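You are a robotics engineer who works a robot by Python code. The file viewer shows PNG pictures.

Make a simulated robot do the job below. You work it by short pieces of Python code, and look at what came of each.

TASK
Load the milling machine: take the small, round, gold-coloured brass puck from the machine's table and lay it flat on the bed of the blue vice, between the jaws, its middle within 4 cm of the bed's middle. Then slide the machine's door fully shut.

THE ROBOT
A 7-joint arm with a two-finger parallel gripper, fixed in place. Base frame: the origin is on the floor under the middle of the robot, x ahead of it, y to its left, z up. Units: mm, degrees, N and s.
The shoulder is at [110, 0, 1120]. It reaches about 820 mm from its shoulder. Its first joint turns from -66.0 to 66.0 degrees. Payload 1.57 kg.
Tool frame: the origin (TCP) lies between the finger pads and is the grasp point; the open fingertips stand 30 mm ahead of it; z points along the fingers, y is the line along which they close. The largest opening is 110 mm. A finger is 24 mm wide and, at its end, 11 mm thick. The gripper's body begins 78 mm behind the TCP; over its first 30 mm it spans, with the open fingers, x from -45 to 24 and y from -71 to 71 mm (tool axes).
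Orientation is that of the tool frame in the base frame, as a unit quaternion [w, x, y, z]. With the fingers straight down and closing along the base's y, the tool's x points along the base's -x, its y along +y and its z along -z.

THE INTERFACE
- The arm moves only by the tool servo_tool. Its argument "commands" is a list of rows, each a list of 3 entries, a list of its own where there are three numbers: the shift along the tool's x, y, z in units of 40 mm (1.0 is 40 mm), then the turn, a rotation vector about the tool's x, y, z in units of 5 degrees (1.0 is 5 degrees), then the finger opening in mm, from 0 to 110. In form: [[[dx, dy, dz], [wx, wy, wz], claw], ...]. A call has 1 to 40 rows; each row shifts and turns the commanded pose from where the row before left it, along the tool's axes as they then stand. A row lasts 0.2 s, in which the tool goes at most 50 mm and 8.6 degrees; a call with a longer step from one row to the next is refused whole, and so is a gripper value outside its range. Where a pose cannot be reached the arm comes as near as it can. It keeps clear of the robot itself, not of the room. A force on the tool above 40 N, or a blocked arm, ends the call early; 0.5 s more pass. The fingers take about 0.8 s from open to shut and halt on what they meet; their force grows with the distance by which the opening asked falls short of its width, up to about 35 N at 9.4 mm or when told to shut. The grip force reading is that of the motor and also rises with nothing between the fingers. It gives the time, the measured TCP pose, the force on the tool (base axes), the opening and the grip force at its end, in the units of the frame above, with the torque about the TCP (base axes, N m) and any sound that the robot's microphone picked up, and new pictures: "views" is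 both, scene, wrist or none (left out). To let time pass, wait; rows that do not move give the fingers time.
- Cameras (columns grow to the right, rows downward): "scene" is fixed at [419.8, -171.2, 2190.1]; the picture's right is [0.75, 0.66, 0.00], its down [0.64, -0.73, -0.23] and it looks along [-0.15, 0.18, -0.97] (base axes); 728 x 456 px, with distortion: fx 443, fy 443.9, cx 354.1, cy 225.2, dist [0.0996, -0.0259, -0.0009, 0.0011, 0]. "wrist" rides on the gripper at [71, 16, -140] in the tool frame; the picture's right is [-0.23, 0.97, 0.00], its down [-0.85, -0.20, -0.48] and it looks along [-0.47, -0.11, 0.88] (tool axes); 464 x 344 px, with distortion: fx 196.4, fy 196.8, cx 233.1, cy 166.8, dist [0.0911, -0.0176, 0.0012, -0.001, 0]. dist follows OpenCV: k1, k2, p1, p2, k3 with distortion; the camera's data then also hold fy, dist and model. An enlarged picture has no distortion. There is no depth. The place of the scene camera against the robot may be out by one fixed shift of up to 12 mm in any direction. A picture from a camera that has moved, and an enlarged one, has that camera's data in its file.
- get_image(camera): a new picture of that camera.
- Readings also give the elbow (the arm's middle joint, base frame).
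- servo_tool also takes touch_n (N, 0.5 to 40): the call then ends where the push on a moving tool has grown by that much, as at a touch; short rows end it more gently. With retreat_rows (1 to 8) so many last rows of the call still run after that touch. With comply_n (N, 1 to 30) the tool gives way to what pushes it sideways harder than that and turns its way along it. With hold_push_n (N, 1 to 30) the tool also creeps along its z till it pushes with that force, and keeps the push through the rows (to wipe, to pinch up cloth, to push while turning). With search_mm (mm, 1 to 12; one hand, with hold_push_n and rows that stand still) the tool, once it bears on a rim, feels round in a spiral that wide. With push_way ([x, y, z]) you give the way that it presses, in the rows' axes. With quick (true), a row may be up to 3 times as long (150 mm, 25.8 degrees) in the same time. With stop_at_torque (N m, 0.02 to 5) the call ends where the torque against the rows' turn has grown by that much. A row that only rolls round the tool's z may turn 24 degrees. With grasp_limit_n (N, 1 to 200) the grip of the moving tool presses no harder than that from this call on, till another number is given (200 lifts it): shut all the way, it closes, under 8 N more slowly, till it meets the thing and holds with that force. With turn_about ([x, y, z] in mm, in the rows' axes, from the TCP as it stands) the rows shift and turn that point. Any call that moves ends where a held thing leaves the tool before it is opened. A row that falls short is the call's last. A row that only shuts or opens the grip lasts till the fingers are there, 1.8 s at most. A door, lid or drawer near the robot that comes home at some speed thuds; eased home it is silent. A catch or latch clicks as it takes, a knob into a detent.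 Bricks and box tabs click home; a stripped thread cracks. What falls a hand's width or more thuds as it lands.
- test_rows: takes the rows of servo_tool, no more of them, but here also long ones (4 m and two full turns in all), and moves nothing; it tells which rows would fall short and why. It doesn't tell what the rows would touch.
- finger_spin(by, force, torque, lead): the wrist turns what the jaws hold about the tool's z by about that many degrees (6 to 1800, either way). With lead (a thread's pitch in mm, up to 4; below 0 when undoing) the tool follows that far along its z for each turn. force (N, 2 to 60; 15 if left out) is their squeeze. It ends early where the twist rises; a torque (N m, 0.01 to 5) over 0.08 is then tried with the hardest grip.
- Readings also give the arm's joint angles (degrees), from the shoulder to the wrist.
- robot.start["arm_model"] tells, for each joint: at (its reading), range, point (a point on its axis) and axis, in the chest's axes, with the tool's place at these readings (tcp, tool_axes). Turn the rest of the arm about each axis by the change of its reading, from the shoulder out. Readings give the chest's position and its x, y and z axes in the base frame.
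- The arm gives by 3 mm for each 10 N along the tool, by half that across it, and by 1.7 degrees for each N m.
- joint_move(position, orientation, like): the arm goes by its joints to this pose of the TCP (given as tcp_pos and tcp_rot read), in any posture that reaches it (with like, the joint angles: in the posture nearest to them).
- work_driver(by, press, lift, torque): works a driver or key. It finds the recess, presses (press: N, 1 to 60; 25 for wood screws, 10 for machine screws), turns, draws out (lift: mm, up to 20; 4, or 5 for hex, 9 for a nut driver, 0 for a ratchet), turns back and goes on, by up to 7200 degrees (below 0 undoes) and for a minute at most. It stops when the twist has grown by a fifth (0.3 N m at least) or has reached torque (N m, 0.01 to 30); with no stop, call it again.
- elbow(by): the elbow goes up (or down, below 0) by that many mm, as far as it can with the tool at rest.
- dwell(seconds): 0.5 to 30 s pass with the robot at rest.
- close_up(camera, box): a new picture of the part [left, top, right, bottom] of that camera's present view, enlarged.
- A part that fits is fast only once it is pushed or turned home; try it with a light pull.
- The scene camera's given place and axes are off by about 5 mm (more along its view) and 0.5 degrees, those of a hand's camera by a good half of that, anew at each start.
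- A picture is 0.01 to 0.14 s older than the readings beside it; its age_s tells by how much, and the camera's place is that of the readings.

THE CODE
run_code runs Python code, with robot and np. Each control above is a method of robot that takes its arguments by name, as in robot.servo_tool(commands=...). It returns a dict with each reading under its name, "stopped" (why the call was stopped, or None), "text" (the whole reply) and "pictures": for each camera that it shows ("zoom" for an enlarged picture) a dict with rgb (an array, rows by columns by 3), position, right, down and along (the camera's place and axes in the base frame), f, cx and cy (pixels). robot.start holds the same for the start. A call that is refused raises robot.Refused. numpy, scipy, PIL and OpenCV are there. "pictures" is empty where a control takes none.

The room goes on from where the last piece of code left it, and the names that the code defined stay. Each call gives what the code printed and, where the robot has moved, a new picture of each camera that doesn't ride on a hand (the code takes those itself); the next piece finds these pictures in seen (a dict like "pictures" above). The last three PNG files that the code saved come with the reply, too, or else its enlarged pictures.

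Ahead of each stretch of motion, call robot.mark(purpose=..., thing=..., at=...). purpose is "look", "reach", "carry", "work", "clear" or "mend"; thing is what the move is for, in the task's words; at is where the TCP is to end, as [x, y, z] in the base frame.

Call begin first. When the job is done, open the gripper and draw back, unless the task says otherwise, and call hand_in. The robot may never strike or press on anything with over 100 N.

Request:
begin()

```text
The code runs in /workdir/runs/start0.
time: 0.0
tcp_pos: [283.7, -86.9, 1340.1]
tcp_rot: [-0.001, 0.0, 1.0, 0.0]
wrist_force: [-0.6, 0.0, 0.6]
moment: [0.02, -0.02, -0.02]
width: 109.8
finger_force: 0.1
joint angles: [12.1, -9.1, -0.2, 75.9, 0.0, 113.2, -12.3]
elbow: [83.9, 5.6, 1453.8]
chest position: [110.1, -0.4, 1119.7]
chest axes: [[1.0, -0.0002, 0.0], [0.0002, 1.0, 0.0], [0.0, 0.0, 1.0]]
at 0 s; pictures: scene
```

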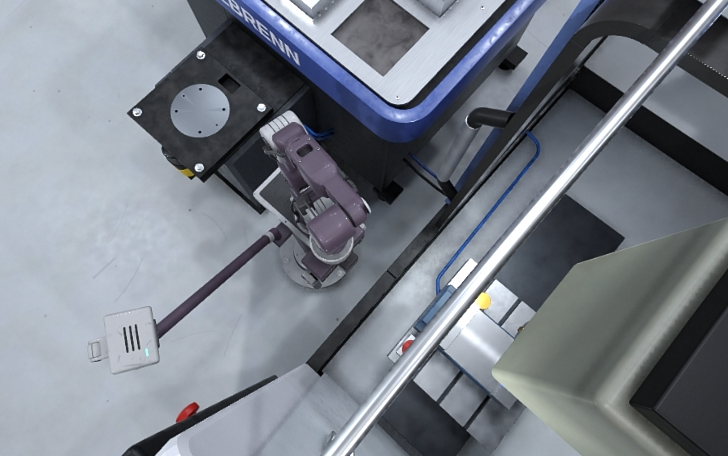

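```python
import json
from PIL import Image
print(robot.start.keys())
print(robot.start['arm_model'])
print(robot.start['text'])
p=robot.start['pictures']['scene']
print({k:v for k,v in p.items() if k!='rgb'})
w=robot.get_image(camera='wrist')
print(w['text'])
pw=w['pictures']['wrist']
print({k:v for k,v in pw.items() if k!='rgb'})
Image.fromarray(pw['rgb']).resize((928,688),Image.LANCZOS).save('w0.png')
Image.fromarray(p['rgb']).resize((1456,912),Image.LANCZOS).save('s0.png')
z=robot.close_up(camera='scene',box=[370,230,570,430])
pz=z['pictures']['zoom']
print({k:v for k,v in pz.items() if k!='rgb'}, pz['rgb'].shape)
Image.fromarray(pz['rgb']).save('z0.png')
```

```text
dict_keys(['stopped', 'text', 'time', 'tcp_pos', 'tcp_rot', 'wrist_force', 'moment', 'width', 'finger_force', 'joint angles', 'elbow', 'chest position', 'chest axes', 'pictures', 'arm_model'])
{'at': [12.07, -9.09, -0.22, 75.93, -0.04, 113.16, -12.3], 'range': [[-64.0, 64.0], [-84.0, 118.0], [-147.0, 147.0], [2.0, 147.0], [-164.0, 164.0], [-115.0, 115.0], [-172.0, 172.0]], 'point': [[0.0, 0.0, -114.0], [0.0, 0.0, 0.0], [-15.6, 3.3, 99.7], [-26.0, 5.5, 336.4], [33.7, -7.6, 391.8], [172.6, -85.4, 457.0], [172.6, -85.4, 393.0]], 'axis': [[0.0, 0.0, -1.0], [0.2091, 0.9779, 0.0], [-0.1545, 0.033, 0.9874], [0.2128, 0.9771, 0.0006], [0.8983, -0.1959, 0.3933], [0.2131, 0.977, 0.0], [0.0, 0.0, -1.0]], 'slides': [False, False, False, False, False, False, False], 'tcp': [172.6, -85.4, 220.0], 'tool_axes': [[-1.0, 0.0002, 0.0], [0.0002, 1.0, 0.0], [0.0, 0.0, -1.0]]}
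time: 0.0
tcp_pos: [283.7, -86.9, 1340.1]
tcp_rot: [-0.001, 0.0, 1.0, 0.0]
wrist_force: [-0.6, 0.0, 0.6]
moment: [0.02, -0.02, -0.02]
width: 109.8
finger_force: 0.1
joint angles: [12.1, -9.1, -0.2, 75.9, 0.0, 113.2, -12.3]
elbow: [83.9, 5.6, 1453.8]
chest position: [110.1, -0.4, 1119.7]
chest axes: [[1.0, -0.0002, 0.0], [0.0002, 1.0, 0.0], [0.0, 0.0, 1.0]]
{'position': array([ 419.8, -171.2, 2190.1]), 'right': array([0.7504, 0.661 , 0.    ]), 'down': array([ 0.6425, -0.7295, -0.2344]), 'along': array([-0.1549,  0.1759, -0.9721]), 'f': 443.0, 'cx': 354.1, 'cy': 225.2, 'fy': 443.9, 'dist': array([ 0.0996, -0.0259, -0.0009,  0.0011,  0.    ]), 'model': 'radial', 'age_s': 0.069}
taken
{'position': array([ 210.1,  -69.8, 1479.7]), 'right': array([ 2.278e-01,  9.737e-01, -9.000e-04]), 'down': array([ 0.8554, -0.1997,  0.4778]), 'along': array([ 0.4651, -0.1096, -0.8785]), 'f': 196.4, 'cx': 233.1, 'cy': 166.8, 'fy': 196.8, 'dist': array([ 0.0911, -0.0176,  0.0012, -0.001 ,  0.    ]), 'model': 'radial', 'age_s': 0.031}
{'position': array([ 419.8, -171.2, 2190.1]), 'right': array([0.7504, 0.661 , 0.    ]), 'down': array([ 0.6425, -0.7295, -0.2344]), 'along': array([-0.1549,  0.1759, -0.9721]), 'f': 1025.5, 'cx': 101.7, 'cy': -11.2, 'age_s': 0.069} (453, 728, 3)
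at 0 s; pictures: w0.png, s0.png, z0.png
```

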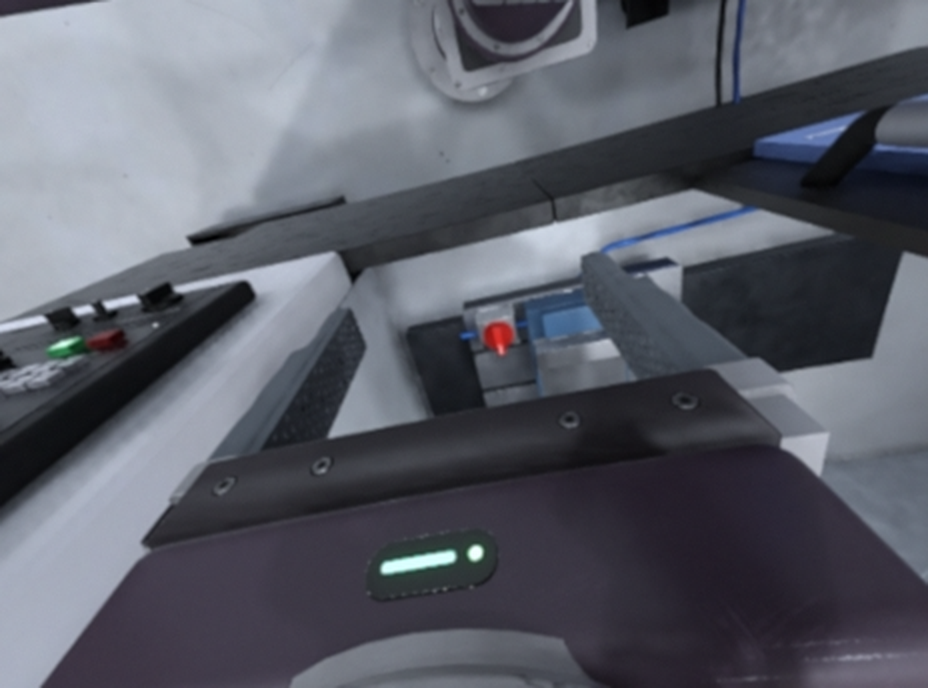

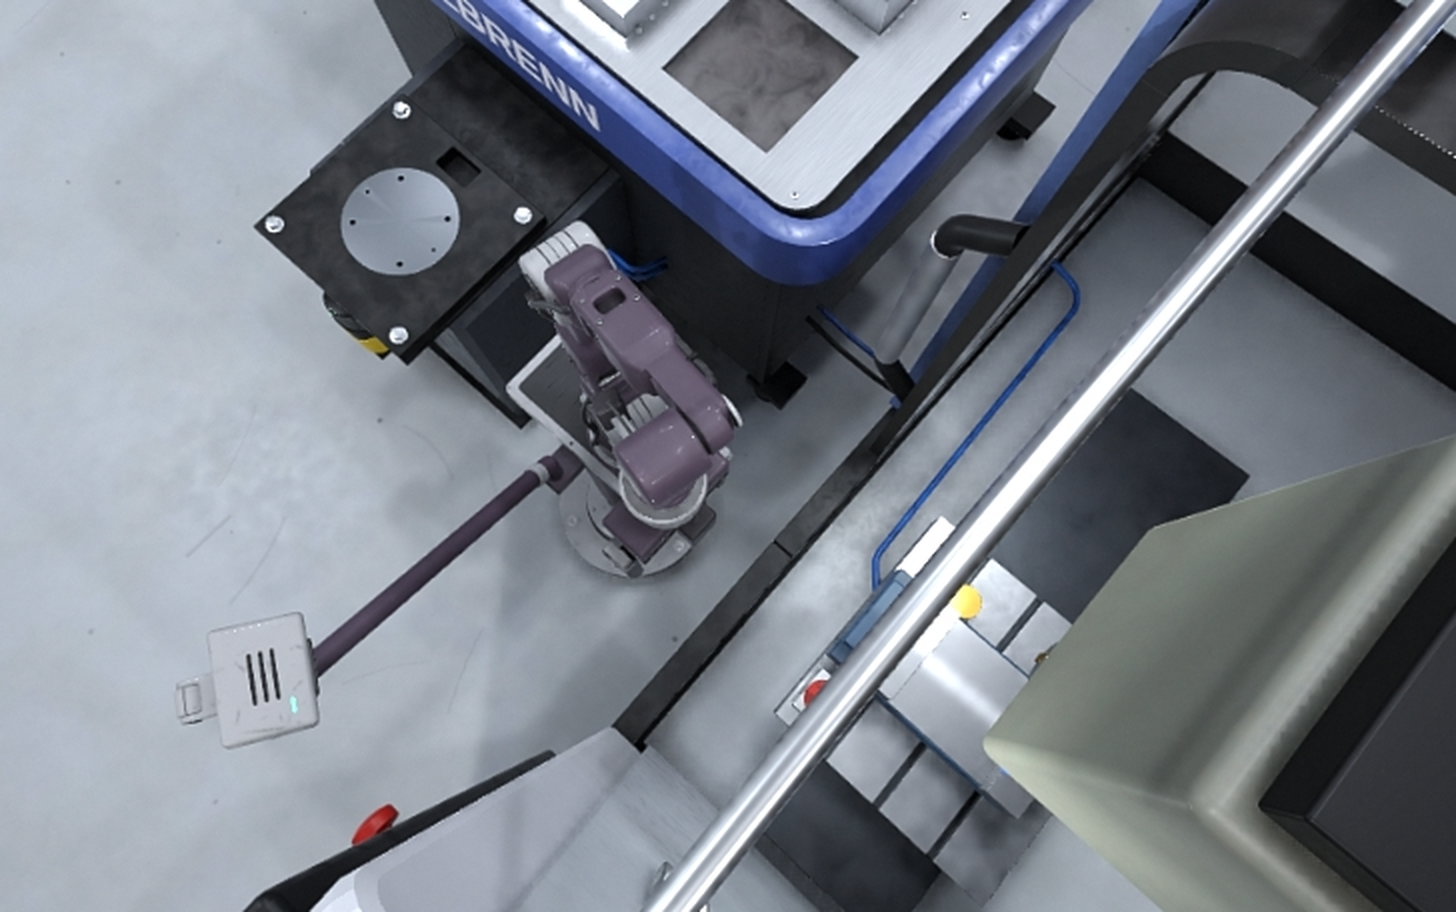

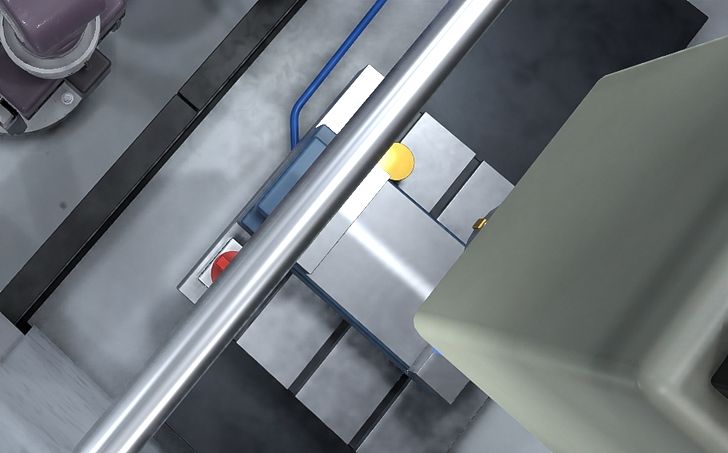

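```python
import cv2
from scipy.spatial.transform import Rotation as Rot
def ray(p,u,v):
    fx=p['f']; fy=p.get('fy',fx)
    if 'dist' in p and p['dist'] is not None:
        K=np.array([[fx,0,p['cx']],[0,fy,p['cy']],[0,0,1]])
        x,y=cv2.undistortPointsIter(np.array([[[u,v]]],float),K,np.array(p['dist'],float),None,None,(3,100,1e-9))[0,0]
    else:
        x,y=(u-p['cx'])/fx,(v-p['cy'])/fy
    d=np.array(p['along'])+x*np.array(p['right'])+y*np.array(p['down'])
    return np.array(p['position'],float),d/np.linalg.norm(d)
def hit(p,u,v,val,ax=2):
    o,d=ray(p,u,v); return o+d*(val-o[ax])/d[ax]
def proj(p,P):
    q=np.array(P,float)-p['position']
    x,y,zz=q@p['right'],q@p['down'],q@p['along']
    x/=zz;y/=zz
    if 'dist' in p:
        k1,k2,p1,p2,k3=p['dist']; r=x*x+y*y; s=1+k1*r+k2*r*r+k3*r**3
        x,y=x*s+2*p1*x*y+p2*(r+2*x*x), y*s+p1*(r+2*y*y)+2*p2*x*y
    return np.array([p['cx']+p['f']*x,p['cy']+p.get('fy',p['f'])*y])
def tri(*obs):
    A=np.zeros((3,3));b=np.zeros(3);rs=[]
    for p,u,v in obs:
        o,d=ray(p,u,v);M=np.eye(3)-np.outer(d,d);A+=M;b+=M@o;rs.append((o,M))
    X=np.linalg.solve(A,b)
    return X.round(1),[round(float(np.linalg.norm(M@(X-o))),1) for o,M in rs]
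def zoom(cam,box,name,scale=1):
    r=robot.close_up(camera=cam,box=box)['pictures']['zoom']
    im=Image.fromarray(r['rgb'])
    if scale!=1: im=im.resize((int(im.width*scale),int(im.height*scale)),Image.LANCZOS)
    im.save(name); print(name,r['rgb'].shape,r['f'],r['cx'],r['cy']); return r
s0=p; w0=pw
za=zoom('scene',[380,250,560,362],'za.png')
zb=zoom('scene',[400,80,592,220],'zb.png')
zc=zoom('wrist',[215,115,355,215],'zc.png',2)
```

```text
za.png (453, 728, 3) 1808.8 -100.0 -99.3
zb.png (453, 728, 3) 1453.1 -90.3 469.6
zc.png (348, 464, 3) 667.5 61.3 180.1
at 0 s; pictures: za.png, zb.png, zc.png
```

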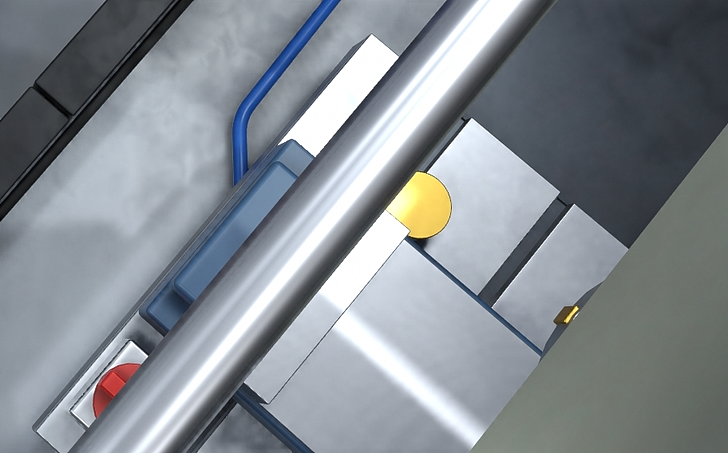

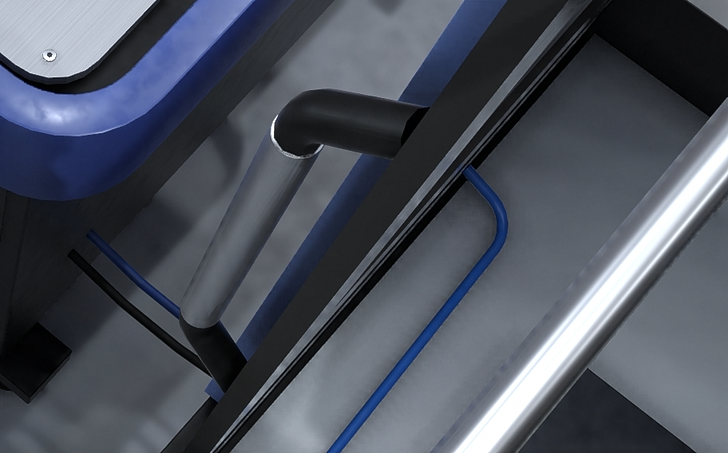

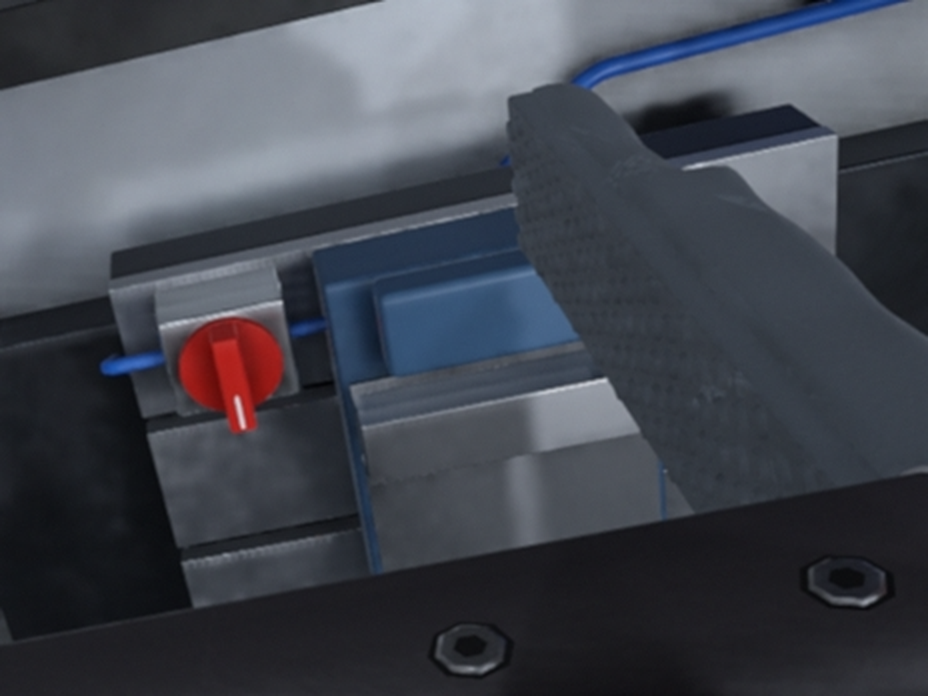

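```python
print('table near -y',tri((za,33,430),(zc,55,144.5)))
print('table near +y',tri((za,372,34),(zc,418,67)))
print('jaw far -y',tri((za,268,403),(zc,185,242.5)))
print('jaw far +y',tri((za,409,232),(zc,320,216)))
print('sill split outer',tri((za,35,86),(w0,533/2,180/2)))
print('sill split inner',tri((za,68,114),(w0,553/2,199/2)))
zd=zoom('wrist',[330,10,464,130],'zd.png',2)
ze=zoom('wrist',[0,80,200,230],'ze.png',2)
zf=zoom('scene',[430,300,590,420],'zf.png',1.5)
```

```text
table near -y (array([ 541. , -155.8,  762.8]), [0.3, 0.3])
table near +y (array([546.1, 261.6, 753.1]), [5.1, 5.1])
jaw far -y (array([645.7, -32.1, 860.9]), [1.0, 1.0])
jaw far +y (array([649.2, 123.9, 854.7]), [5.2, 5.2])
sill split outer (array([363.5,  59.3, 559. ]), [15.9, 15.9])
sill split inner (array([404.5,  74.2, 584.9]), [2.5, 2.5])
zd.png (348, 464, 3) 600.1 -218.3 452.4
ze.png (348, 464, 3) 463.8 523.4 200.9
zf.png (453, 728, 3) 1702.2 -219.6 -279.6
at 0 s; pictures: zd.png, ze.png, zf.png
```

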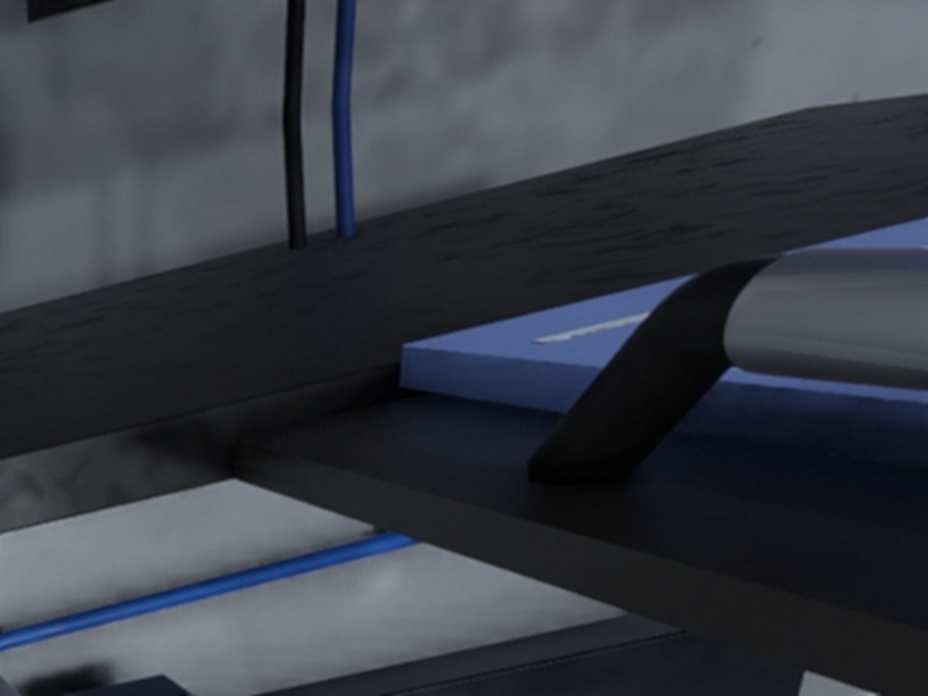

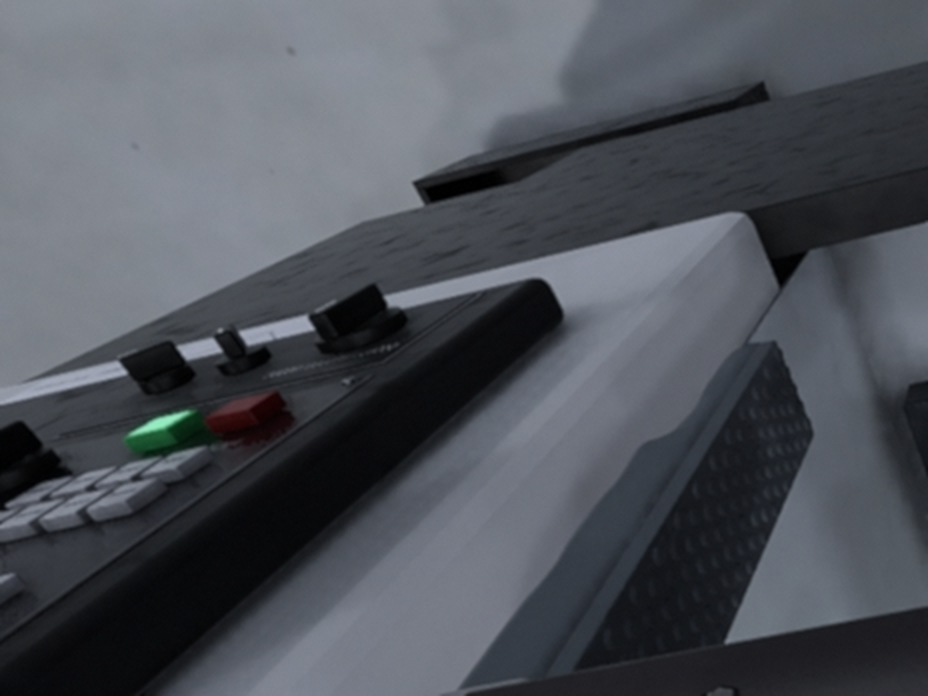

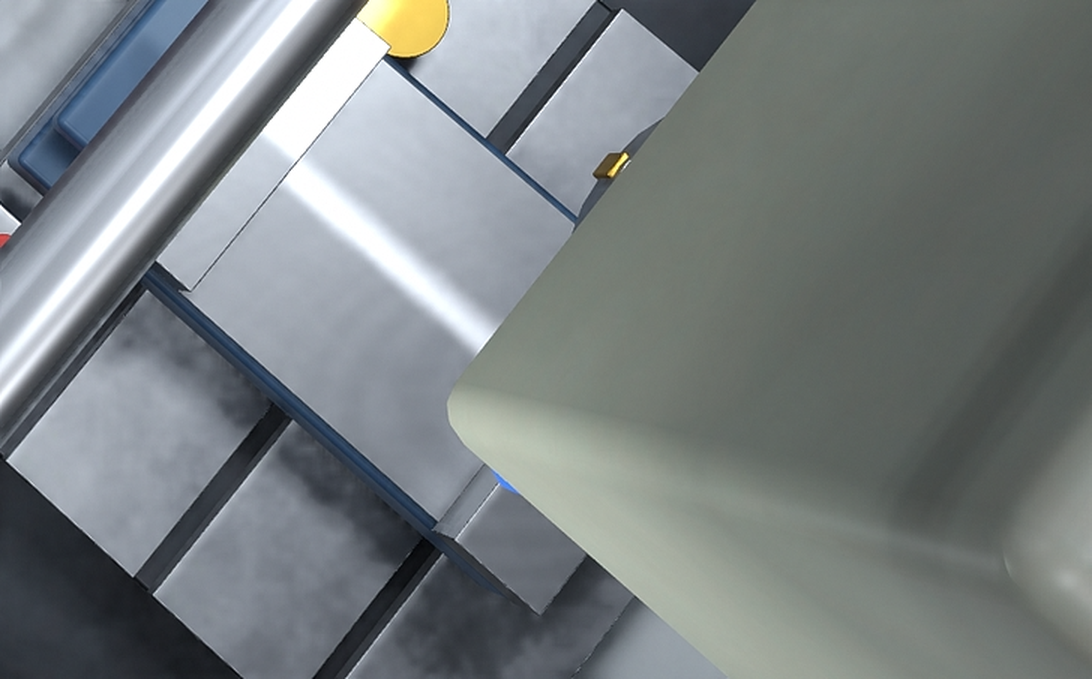

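```python
np.set_printoptions(suppress=True,precision=1)
for zz in (758,778,798,818): print('puck',zz,hit(za,418,205,zz),hit(za,452,207,zz),hit(za,420,239,zz))
for zz in (800,818,830):
    print('bed',zz,[hit(zf,u/1.5,v/1.5,zz) for u,v in [(190,292),(385,58),(437,528),(575,225)]])
print('far jaw top',[hit(zf,u/1.5,v/1.5,858) for u,v in [(453,540),(540,613),(585,557)]])
print('table',[hit(zf,u/1.5,v/1.5,758) for u,v in [(5,458),(135,577),(155,595),(603,0),(622,10)]])
for zz in (1000,1100,1200,1300,1400,1500):
    print('head',zz,hit(s0,492,370,zz),hit(s0,577,263,zz),'tool',hit(za,567,315,zz))
for zz in (1500,1700,1800,1900):
    print('rail',zz,hit(s0,340,445,zz),hit(s0,712,10,zz))
print('door blue corner',tri((zb,207,388),(zd,403/2,345/2)), tri((zb,217,402),(zd,400/2,388/2)))
print('handle lower joint',tri((zb,200,315),(zd,755/2,310/2)))
print('handle lower foot',tri((zb,233,377),(zd,585/2,470/2)))
print('pillar', tri((s0,307,364),(ze,738/2,213/2)),tri((s0,320,375),(ze,778/2,288/2)))
```

```text
puck 758 [657.8 172.1 758. ] [678.7 188.4 758. ] [674.9 152.3 758. ]
puck 778 [654.5 167.3 778. ] [675.1 183.4 778. ] [671.4 147.8 778. ]
puck 798 [651.1 162.5 798. ] [671.5 178.4 798. ] [667.8 143.3 798. ]
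puck 818 [647.8 157.7 818. ] [667.8 173.4 818. ] [664.2 138.7 818. ]
bed 800 [array([656.7, -27.7, 800. ]), array([659.5, 135.9, 800. ]), array([825. , -35.2, 800. ]), array([787.9, 133.3, 800. ])]
bed 818 [array([653.6, -29.5, 818. ]), array([656.4, 131.9, 818. ]), array([819.8, -36.9, 818. ]), array([783.1, 129.4, 818. ])]
bed 830 [array([651.5, -30.8, 830. ]), array([654.3, 129.3, 830. ]), array([816.3, -38.1, 830. ]), array([779.9, 126.8, 830. ])]
far jaw top [array([817.4, -40.1, 858. ]), array([869.8, -38.8, 858. ]), array([870.9,  -3.5, 858. ])]
table [array([ 643.1, -155.2,  758. ]), array([ 732.6, -155.8,  758. ]), array([ 746.1, -155.8,  758. ]), array([738.2, 250.3, 758. ]), array([749.3, 252.9, 758. ])]
head 1000 [ 738.2   -7.5 1000. ] [ 740.4  356.5 1000. ] tool [ 731.9  121.8 1000. ]
head 1100 [ 711.4  -21.3 1100. ] [ 713.5  312.1 1100. ] tool [ 705.6   97.2 1100. ]
head 1200 [ 684.7  -35.  1200. ] [ 686.6  267.8 1200. ] tool [ 679.4   72.6 1200. ]
head 1300 [ 657.9  -48.8 1300. ] [ 659.6  223.5 1300. ] tool [ 653.2   47.9 1300. ]
head 1400 [ 631.2  -62.5 1400. ] [ 632.7  179.1 1400. ] tool [ 627.    23.3 1400. ]
head 1500 [ 604.4  -76.3 1500. ] [ 605.7  134.8 1500. ] tool [ 600.8   -1.3 1500. ]
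rail 1500 [ 504.5 -297.5 1500. ] [ 516.9  633.1 1500. ]
rail 1700 [ 479.9 -260.9 1700. ] [ 488.8  400.  1700. ]
rail 1800 [ 467.7 -242.6 1800. ] [ 474.7  283.5 1800. ]
rail 1900 [ 455.4 -224.3 1900. ] [ 460.6  166.9 1900. ]
door blue corner (array([360.2, 357.2, 763.6]), [5.8, 5.8]) (array([377.6, 345.4, 783.4]), [6.0, 6.0])
handle lower joint (array([ 323.2,  305.5, 1033.5]), [8.7, 8.7])
handle lower foot (array([379.2, 300.3, 980.6]), [6.0, 6.0])
pillar (array([ 366.4, -336.6,  801.6]), [9.3, 9.3]) (array([ 421. , -328.3,  814.2]), [3.0, 3.0])
at 0 s; pictures: none, as the robot has not moved
```

```python
zg=zoom('scene',[460,280,560,345],'zg.png',2)
zh=zoom('scene',[100,330,400,456],'zh.png',2)
zi=zoom('scene',[480,0,728,160],'zi.png',2)
```

```text
zg.png (453, 728, 3) 3113.3 -711.5 -377.1
zh.png (453, 728, 3) 1103.7 614.4 -112.3
zi.png (453, 728, 3) 1282.5 -324.7 630.8
at 0 s; pictures: zg.png, zh.png, zi.png
```

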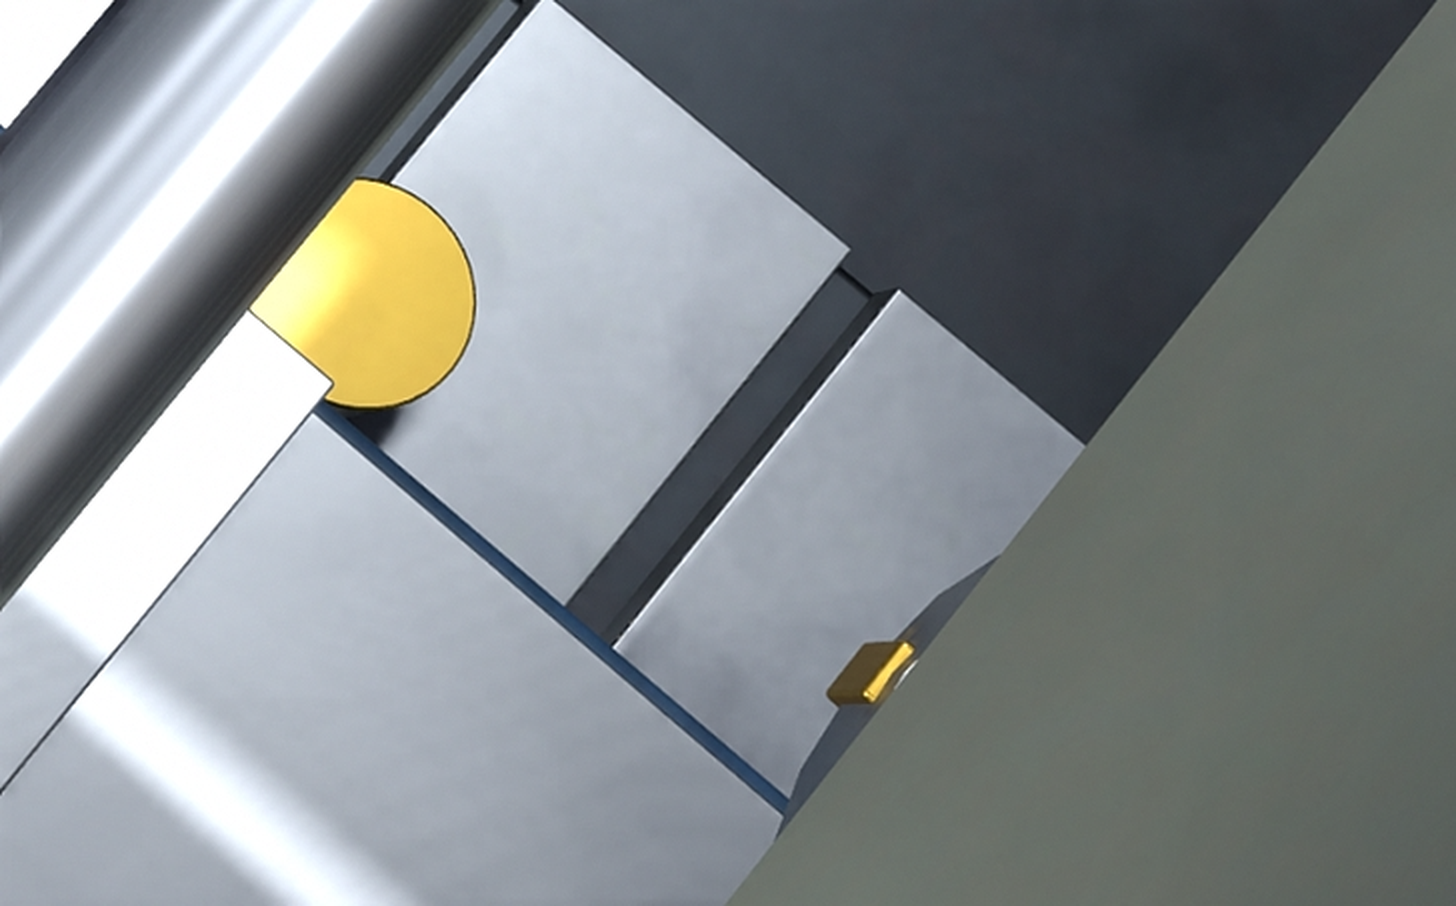

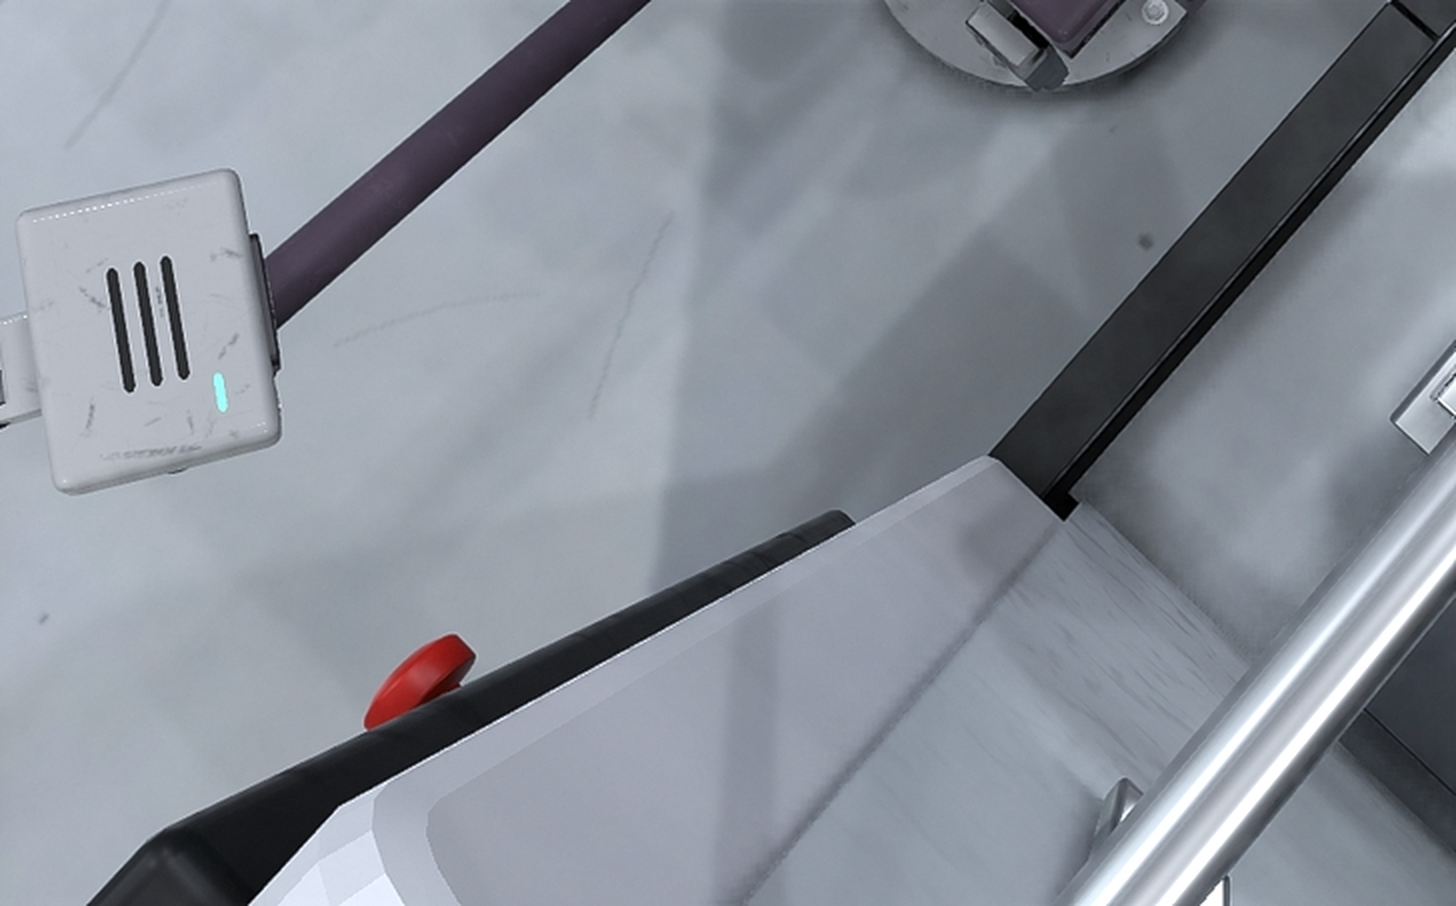

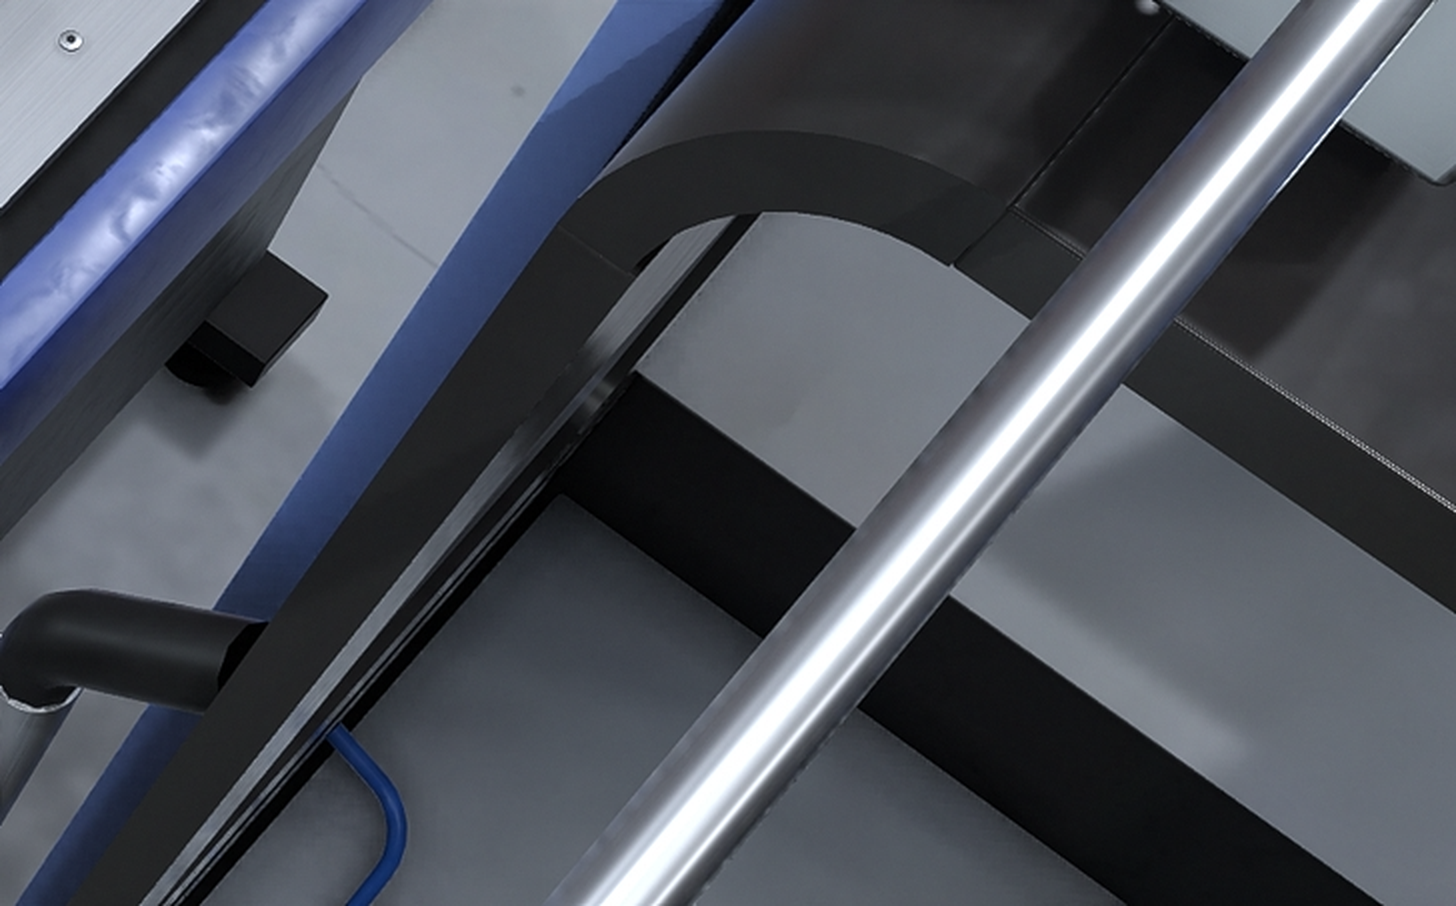

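```python
from scipy.spatial.transform import Slerp, RotationSpline
from scipy.interpolate import CubicSpline, PchipInterpolator
from scipy.optimize import least_squares
AM=robot.start['arm_model']; CH=np.array(robot.start['chest position'])
def q2R(q): return Rot.from_quat([q[1],q[2],q[3],q[0]])
def R2q(R): x,y,z,w=R.as_quat(); return [w,x,y,z]
RD=Rot.from_matrix(np.diag([-1.,1,-1]))
def ori(yaw,tilt,roll=0): return Rot.from_euler('z',yaw,degrees=True)*Rot.from_euler('y',-tilt,degrees=True)*RD*Rot.from_euler('z',roll,degrees=True)
def fk(q):
    R=Rot.identity(); t=np.zeros(3); pts=[]
    for i in range(7):
        p=np.array(AM['point'][i]); a=np.array(AM['axis'][i]); a=a/np.linalg.norm(a)
        pts.append(R.apply(p)+t+CH)
        Ri=Rot.from_rotvec(a*np.radians(q[i]-AM['at'][i])); ti=p-Ri.apply(p)
        t=R.apply(ti)+t; R=R*Ri
    return R.apply(AM['tcp'])+t+CH, R*Rot.from_matrix(np.array(AM['tool_axes']).T), np.array(pts)
last=robot.start
def cur(): return np.array(last['tcp_pos'],float), q2R(last['tcp_rot'])
def rows_from(P,Rs,G):
    rows=[]
    for i in range(1,len(P)):
        d=Rs[i-1].inv().apply(P[i]-P[i-1])/40
        w=np.degrees((Rs[i-1].inv()*Rs[i]).as_rotvec())/5
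        rows.append([[float(x) for x in d],[float(x) for x in w],float(np.clip(G[i],0,110))])
    return rows
def plan(wps,g0,step=35,astep=7,start=None,ease=True):
    """wps: list of (pos,R,grip); smooth path through them"""
    p0,R0=start if start else cur()
    P=np.array([p0]+[np.array(w[0],float) for w in wps]); Rs=Rot.concatenate([R0]+[w[1] for w in wps]); G=[g0]+[w[2] for w in wps]
    s=[0]
    for i in range(1,len(P)):
        s.append(s[-1]+max(np.linalg.norm(P[i]-P[i-1])/step,np.degrees((Rs[i-1].inv()*Rs[i]).magnitude())/astep,1e-3))
    s=np.array(s); n=int(np.ceil(s[-1]))+(2 if ease else 0)
    fp=PchipInterpolator(s,P)
    rv=PchipInterpolator(s,(R0.inv()*Rs).as_rotvec())
    while True:
        v=np.ones(n)
        if ease and n>=4: v[0]=v[-1]=.35; v[1]=v[-2]=.7
        t=np.r_[0,np.cumsum(v)]/v.sum()*s[-1]; t=np.clip(t,0,s[-1])
        PP=fp(t); RR=R0*Rot.from_rotvec(rv(t)); GG=np.interp(t,s,G)
        rows=rows_from(PP,RR,GG)
        if all(np.linalg.norm(r[0])*40<48 and np.linalg.norm(r[1])*5<8.4 for r in rows): break
        n+=1
    plan.P=PP; plan.R=RR
    return rows
def go(rows,**k):
    global last
    r=robot.servo_tool(commands=rows,**k); last=r; print(r['text']); return r
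def save(p,name,sc=2):
    im=Image.fromarray(p['rgb']); im.resize((int(im.width*sc),int(im.height*sc)),Image.LANCZOS).save(name)
W1=([440,20,1260],ori(15,42),110)
r1=plan([W1],110); print(len(r1)); print(robot.test_rows(commands=r1))
r2=plan([W1,([640,150,920],ori(80,12),75),([653,165,792],ori(80,12),75)],110); print(len(r2)); print(robot.test_rows(commands=r2)['text'])
```

```text
9
{'stopped': None, 'text': 'every row is in reach', 'every row is in reach': '', 'pictures': {}}
27
every row is in reach
at 0 s; pictures: scene
```

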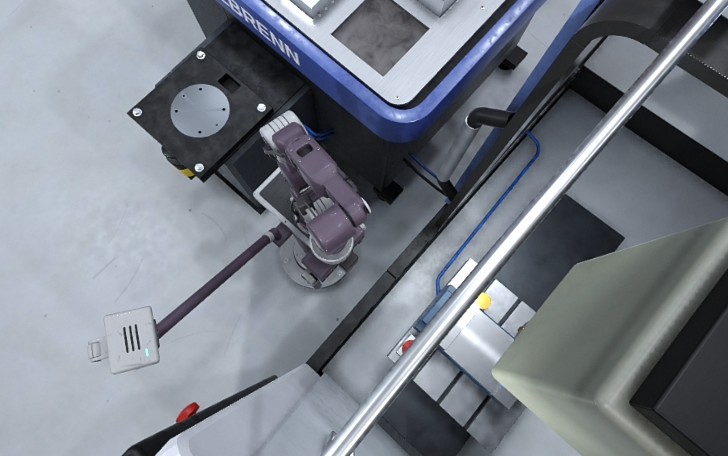

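```python
p0_,R0_=np.array(robot.start['tcp_pos']),q2R(robot.start['tcp_rot'])
camT={k:R0_.inv().apply(w0[k]) for k in('right','down','along')}; camT['position']=R0_.inv().apply(w0['position']-p0_)
def wcam(P,R):
    c={k:v for k,v in w0.items() if k!='rgb'}
    for k in('right','down','along'): c[k]=R.apply(camT[k])
    c['position']=np.array(P)+R.apply(camT['position']); return c
c=wcam(W1[0],W1[1]); print(c['position'])
for n,P in dict(puck=(653,165,790),bed=(735,47,818),sp=(735,47,1100),sp2=(735,47,1250),door=(400,260,1000),handle=(320,305,1100)).items(): print(n,proj(c,P))
```

```text
[ 292.4   -1.8 1314.2]
puck [253.1  23.1]
bed [210.3  60.9]
sp [223.7 147.9]
sp2 [232.8 208.2]
door [412.7 -86.9]
handle [ 563.  -109.1]
at 0 s; pictures: none, as the robot has not moved
```

```python
W1=([440,20,1260],ori(15,40),110)
robot.mark(purpose='reach',thing='brass puck',at=[653,165,793])
r=go(plan([W1],110),views='wrist')
w1=robot.get_image(camera='wrist')['pictures']['wrist']; save(w1,'w1.png',3)
```

```text
time: 2.2
tcp_pos: [439.1, 22.3, 1262.3]
tcp_rot: [0.339, -0.122, 0.932, 0.044]
wrist_force: [0.1, -0.1, 0.0]
moment: [0.03, -0.01, 0.01]
width: 109.8
finger_force: 0.1
joint angles: [5.2, -15.7, 9.7, 111.7, 12.6, 44.8, -15.6]
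elbow: [44.0, 10.6, 1450.8]
joints allow a turn about the tool's z of: [210.0, -200.0]
chest position: [110.1, -0.4, 1119.7]
chest axes: [[1.0, 0.0, 0.0], [0.0, 1.0, 0.0], [0.0, 0.0, 1.0]]
at 2 s; pictures: scene, w1.png
```

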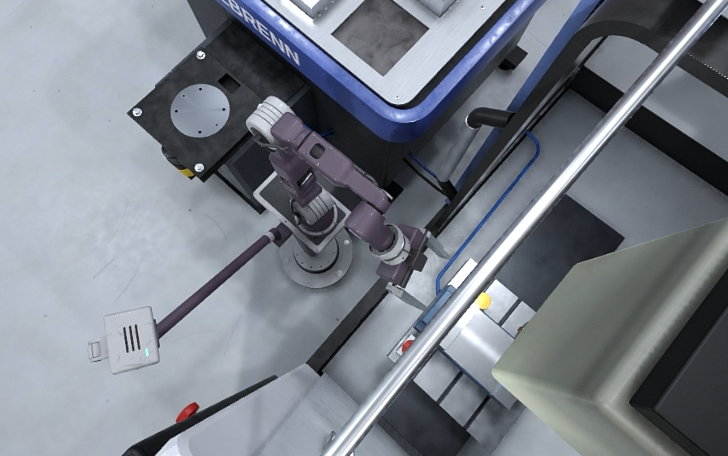

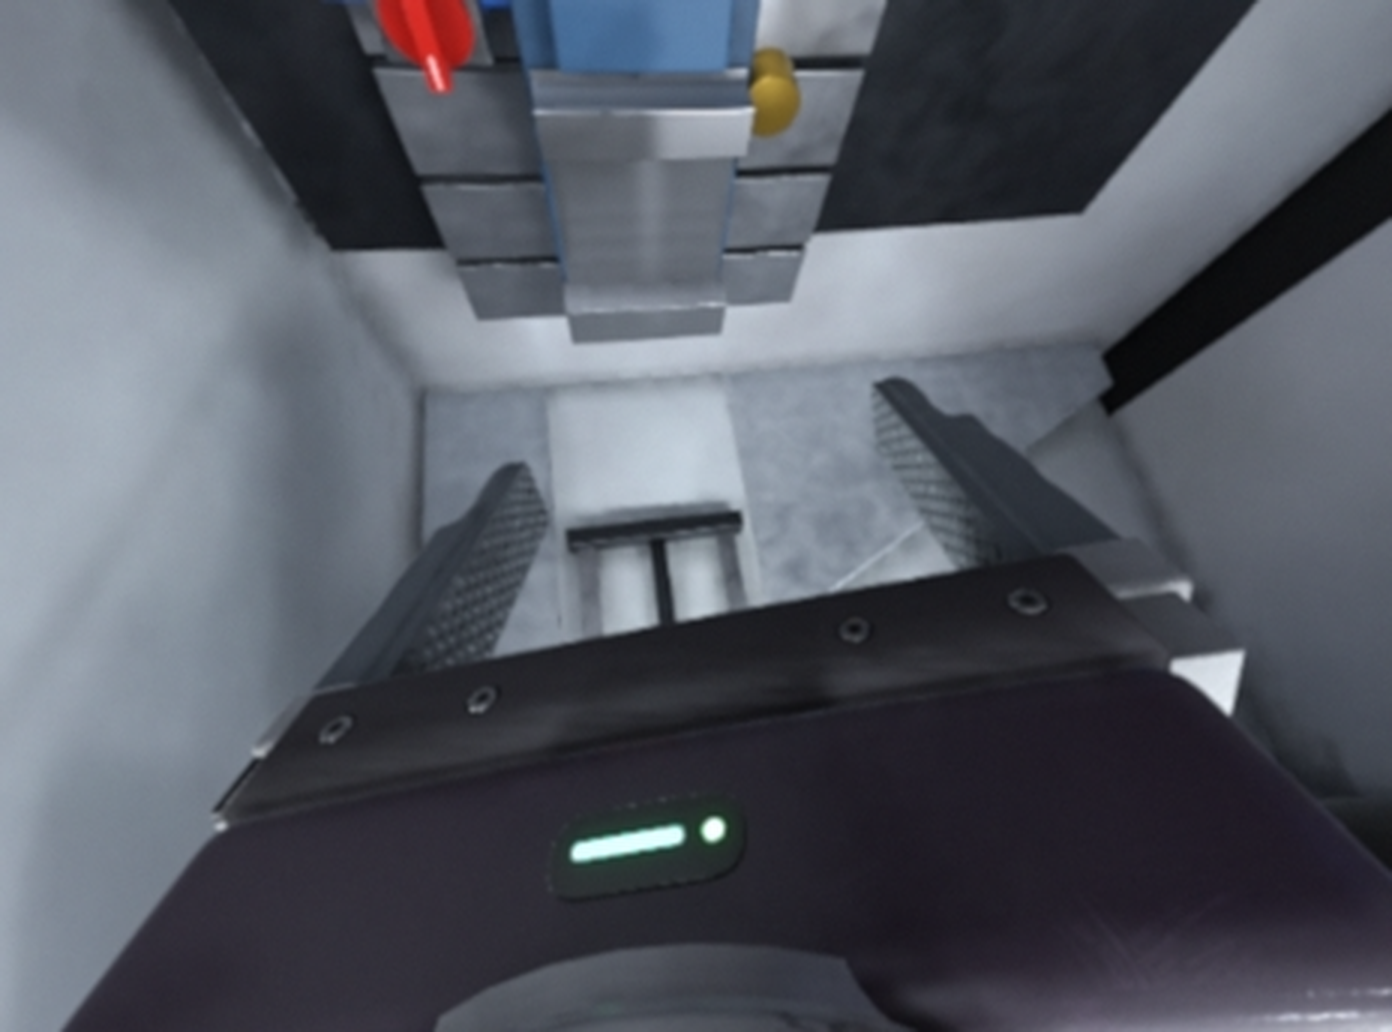

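```python
z1=zoom('wrist',[215,0,295,60],'z1.png',3)
z2=zoom('wrist',[130,0,295,124],'z2.png',3)
for x in (650,700,735,780): print(hit(w1,222,207,x,0))
```

```text
z1.png (348, 464, 3) 1171.8 104.9 955.9
z2.png (348, 464, 3) 564.0 288.1 461.3
[ 650.    20.  1253.4]
[ 700.    22.9 1243.6]
[ 735.    24.8 1236.7]
[ 780.    27.4 1227.9]
at 2 s; pictures: z1.png, z2.png
```

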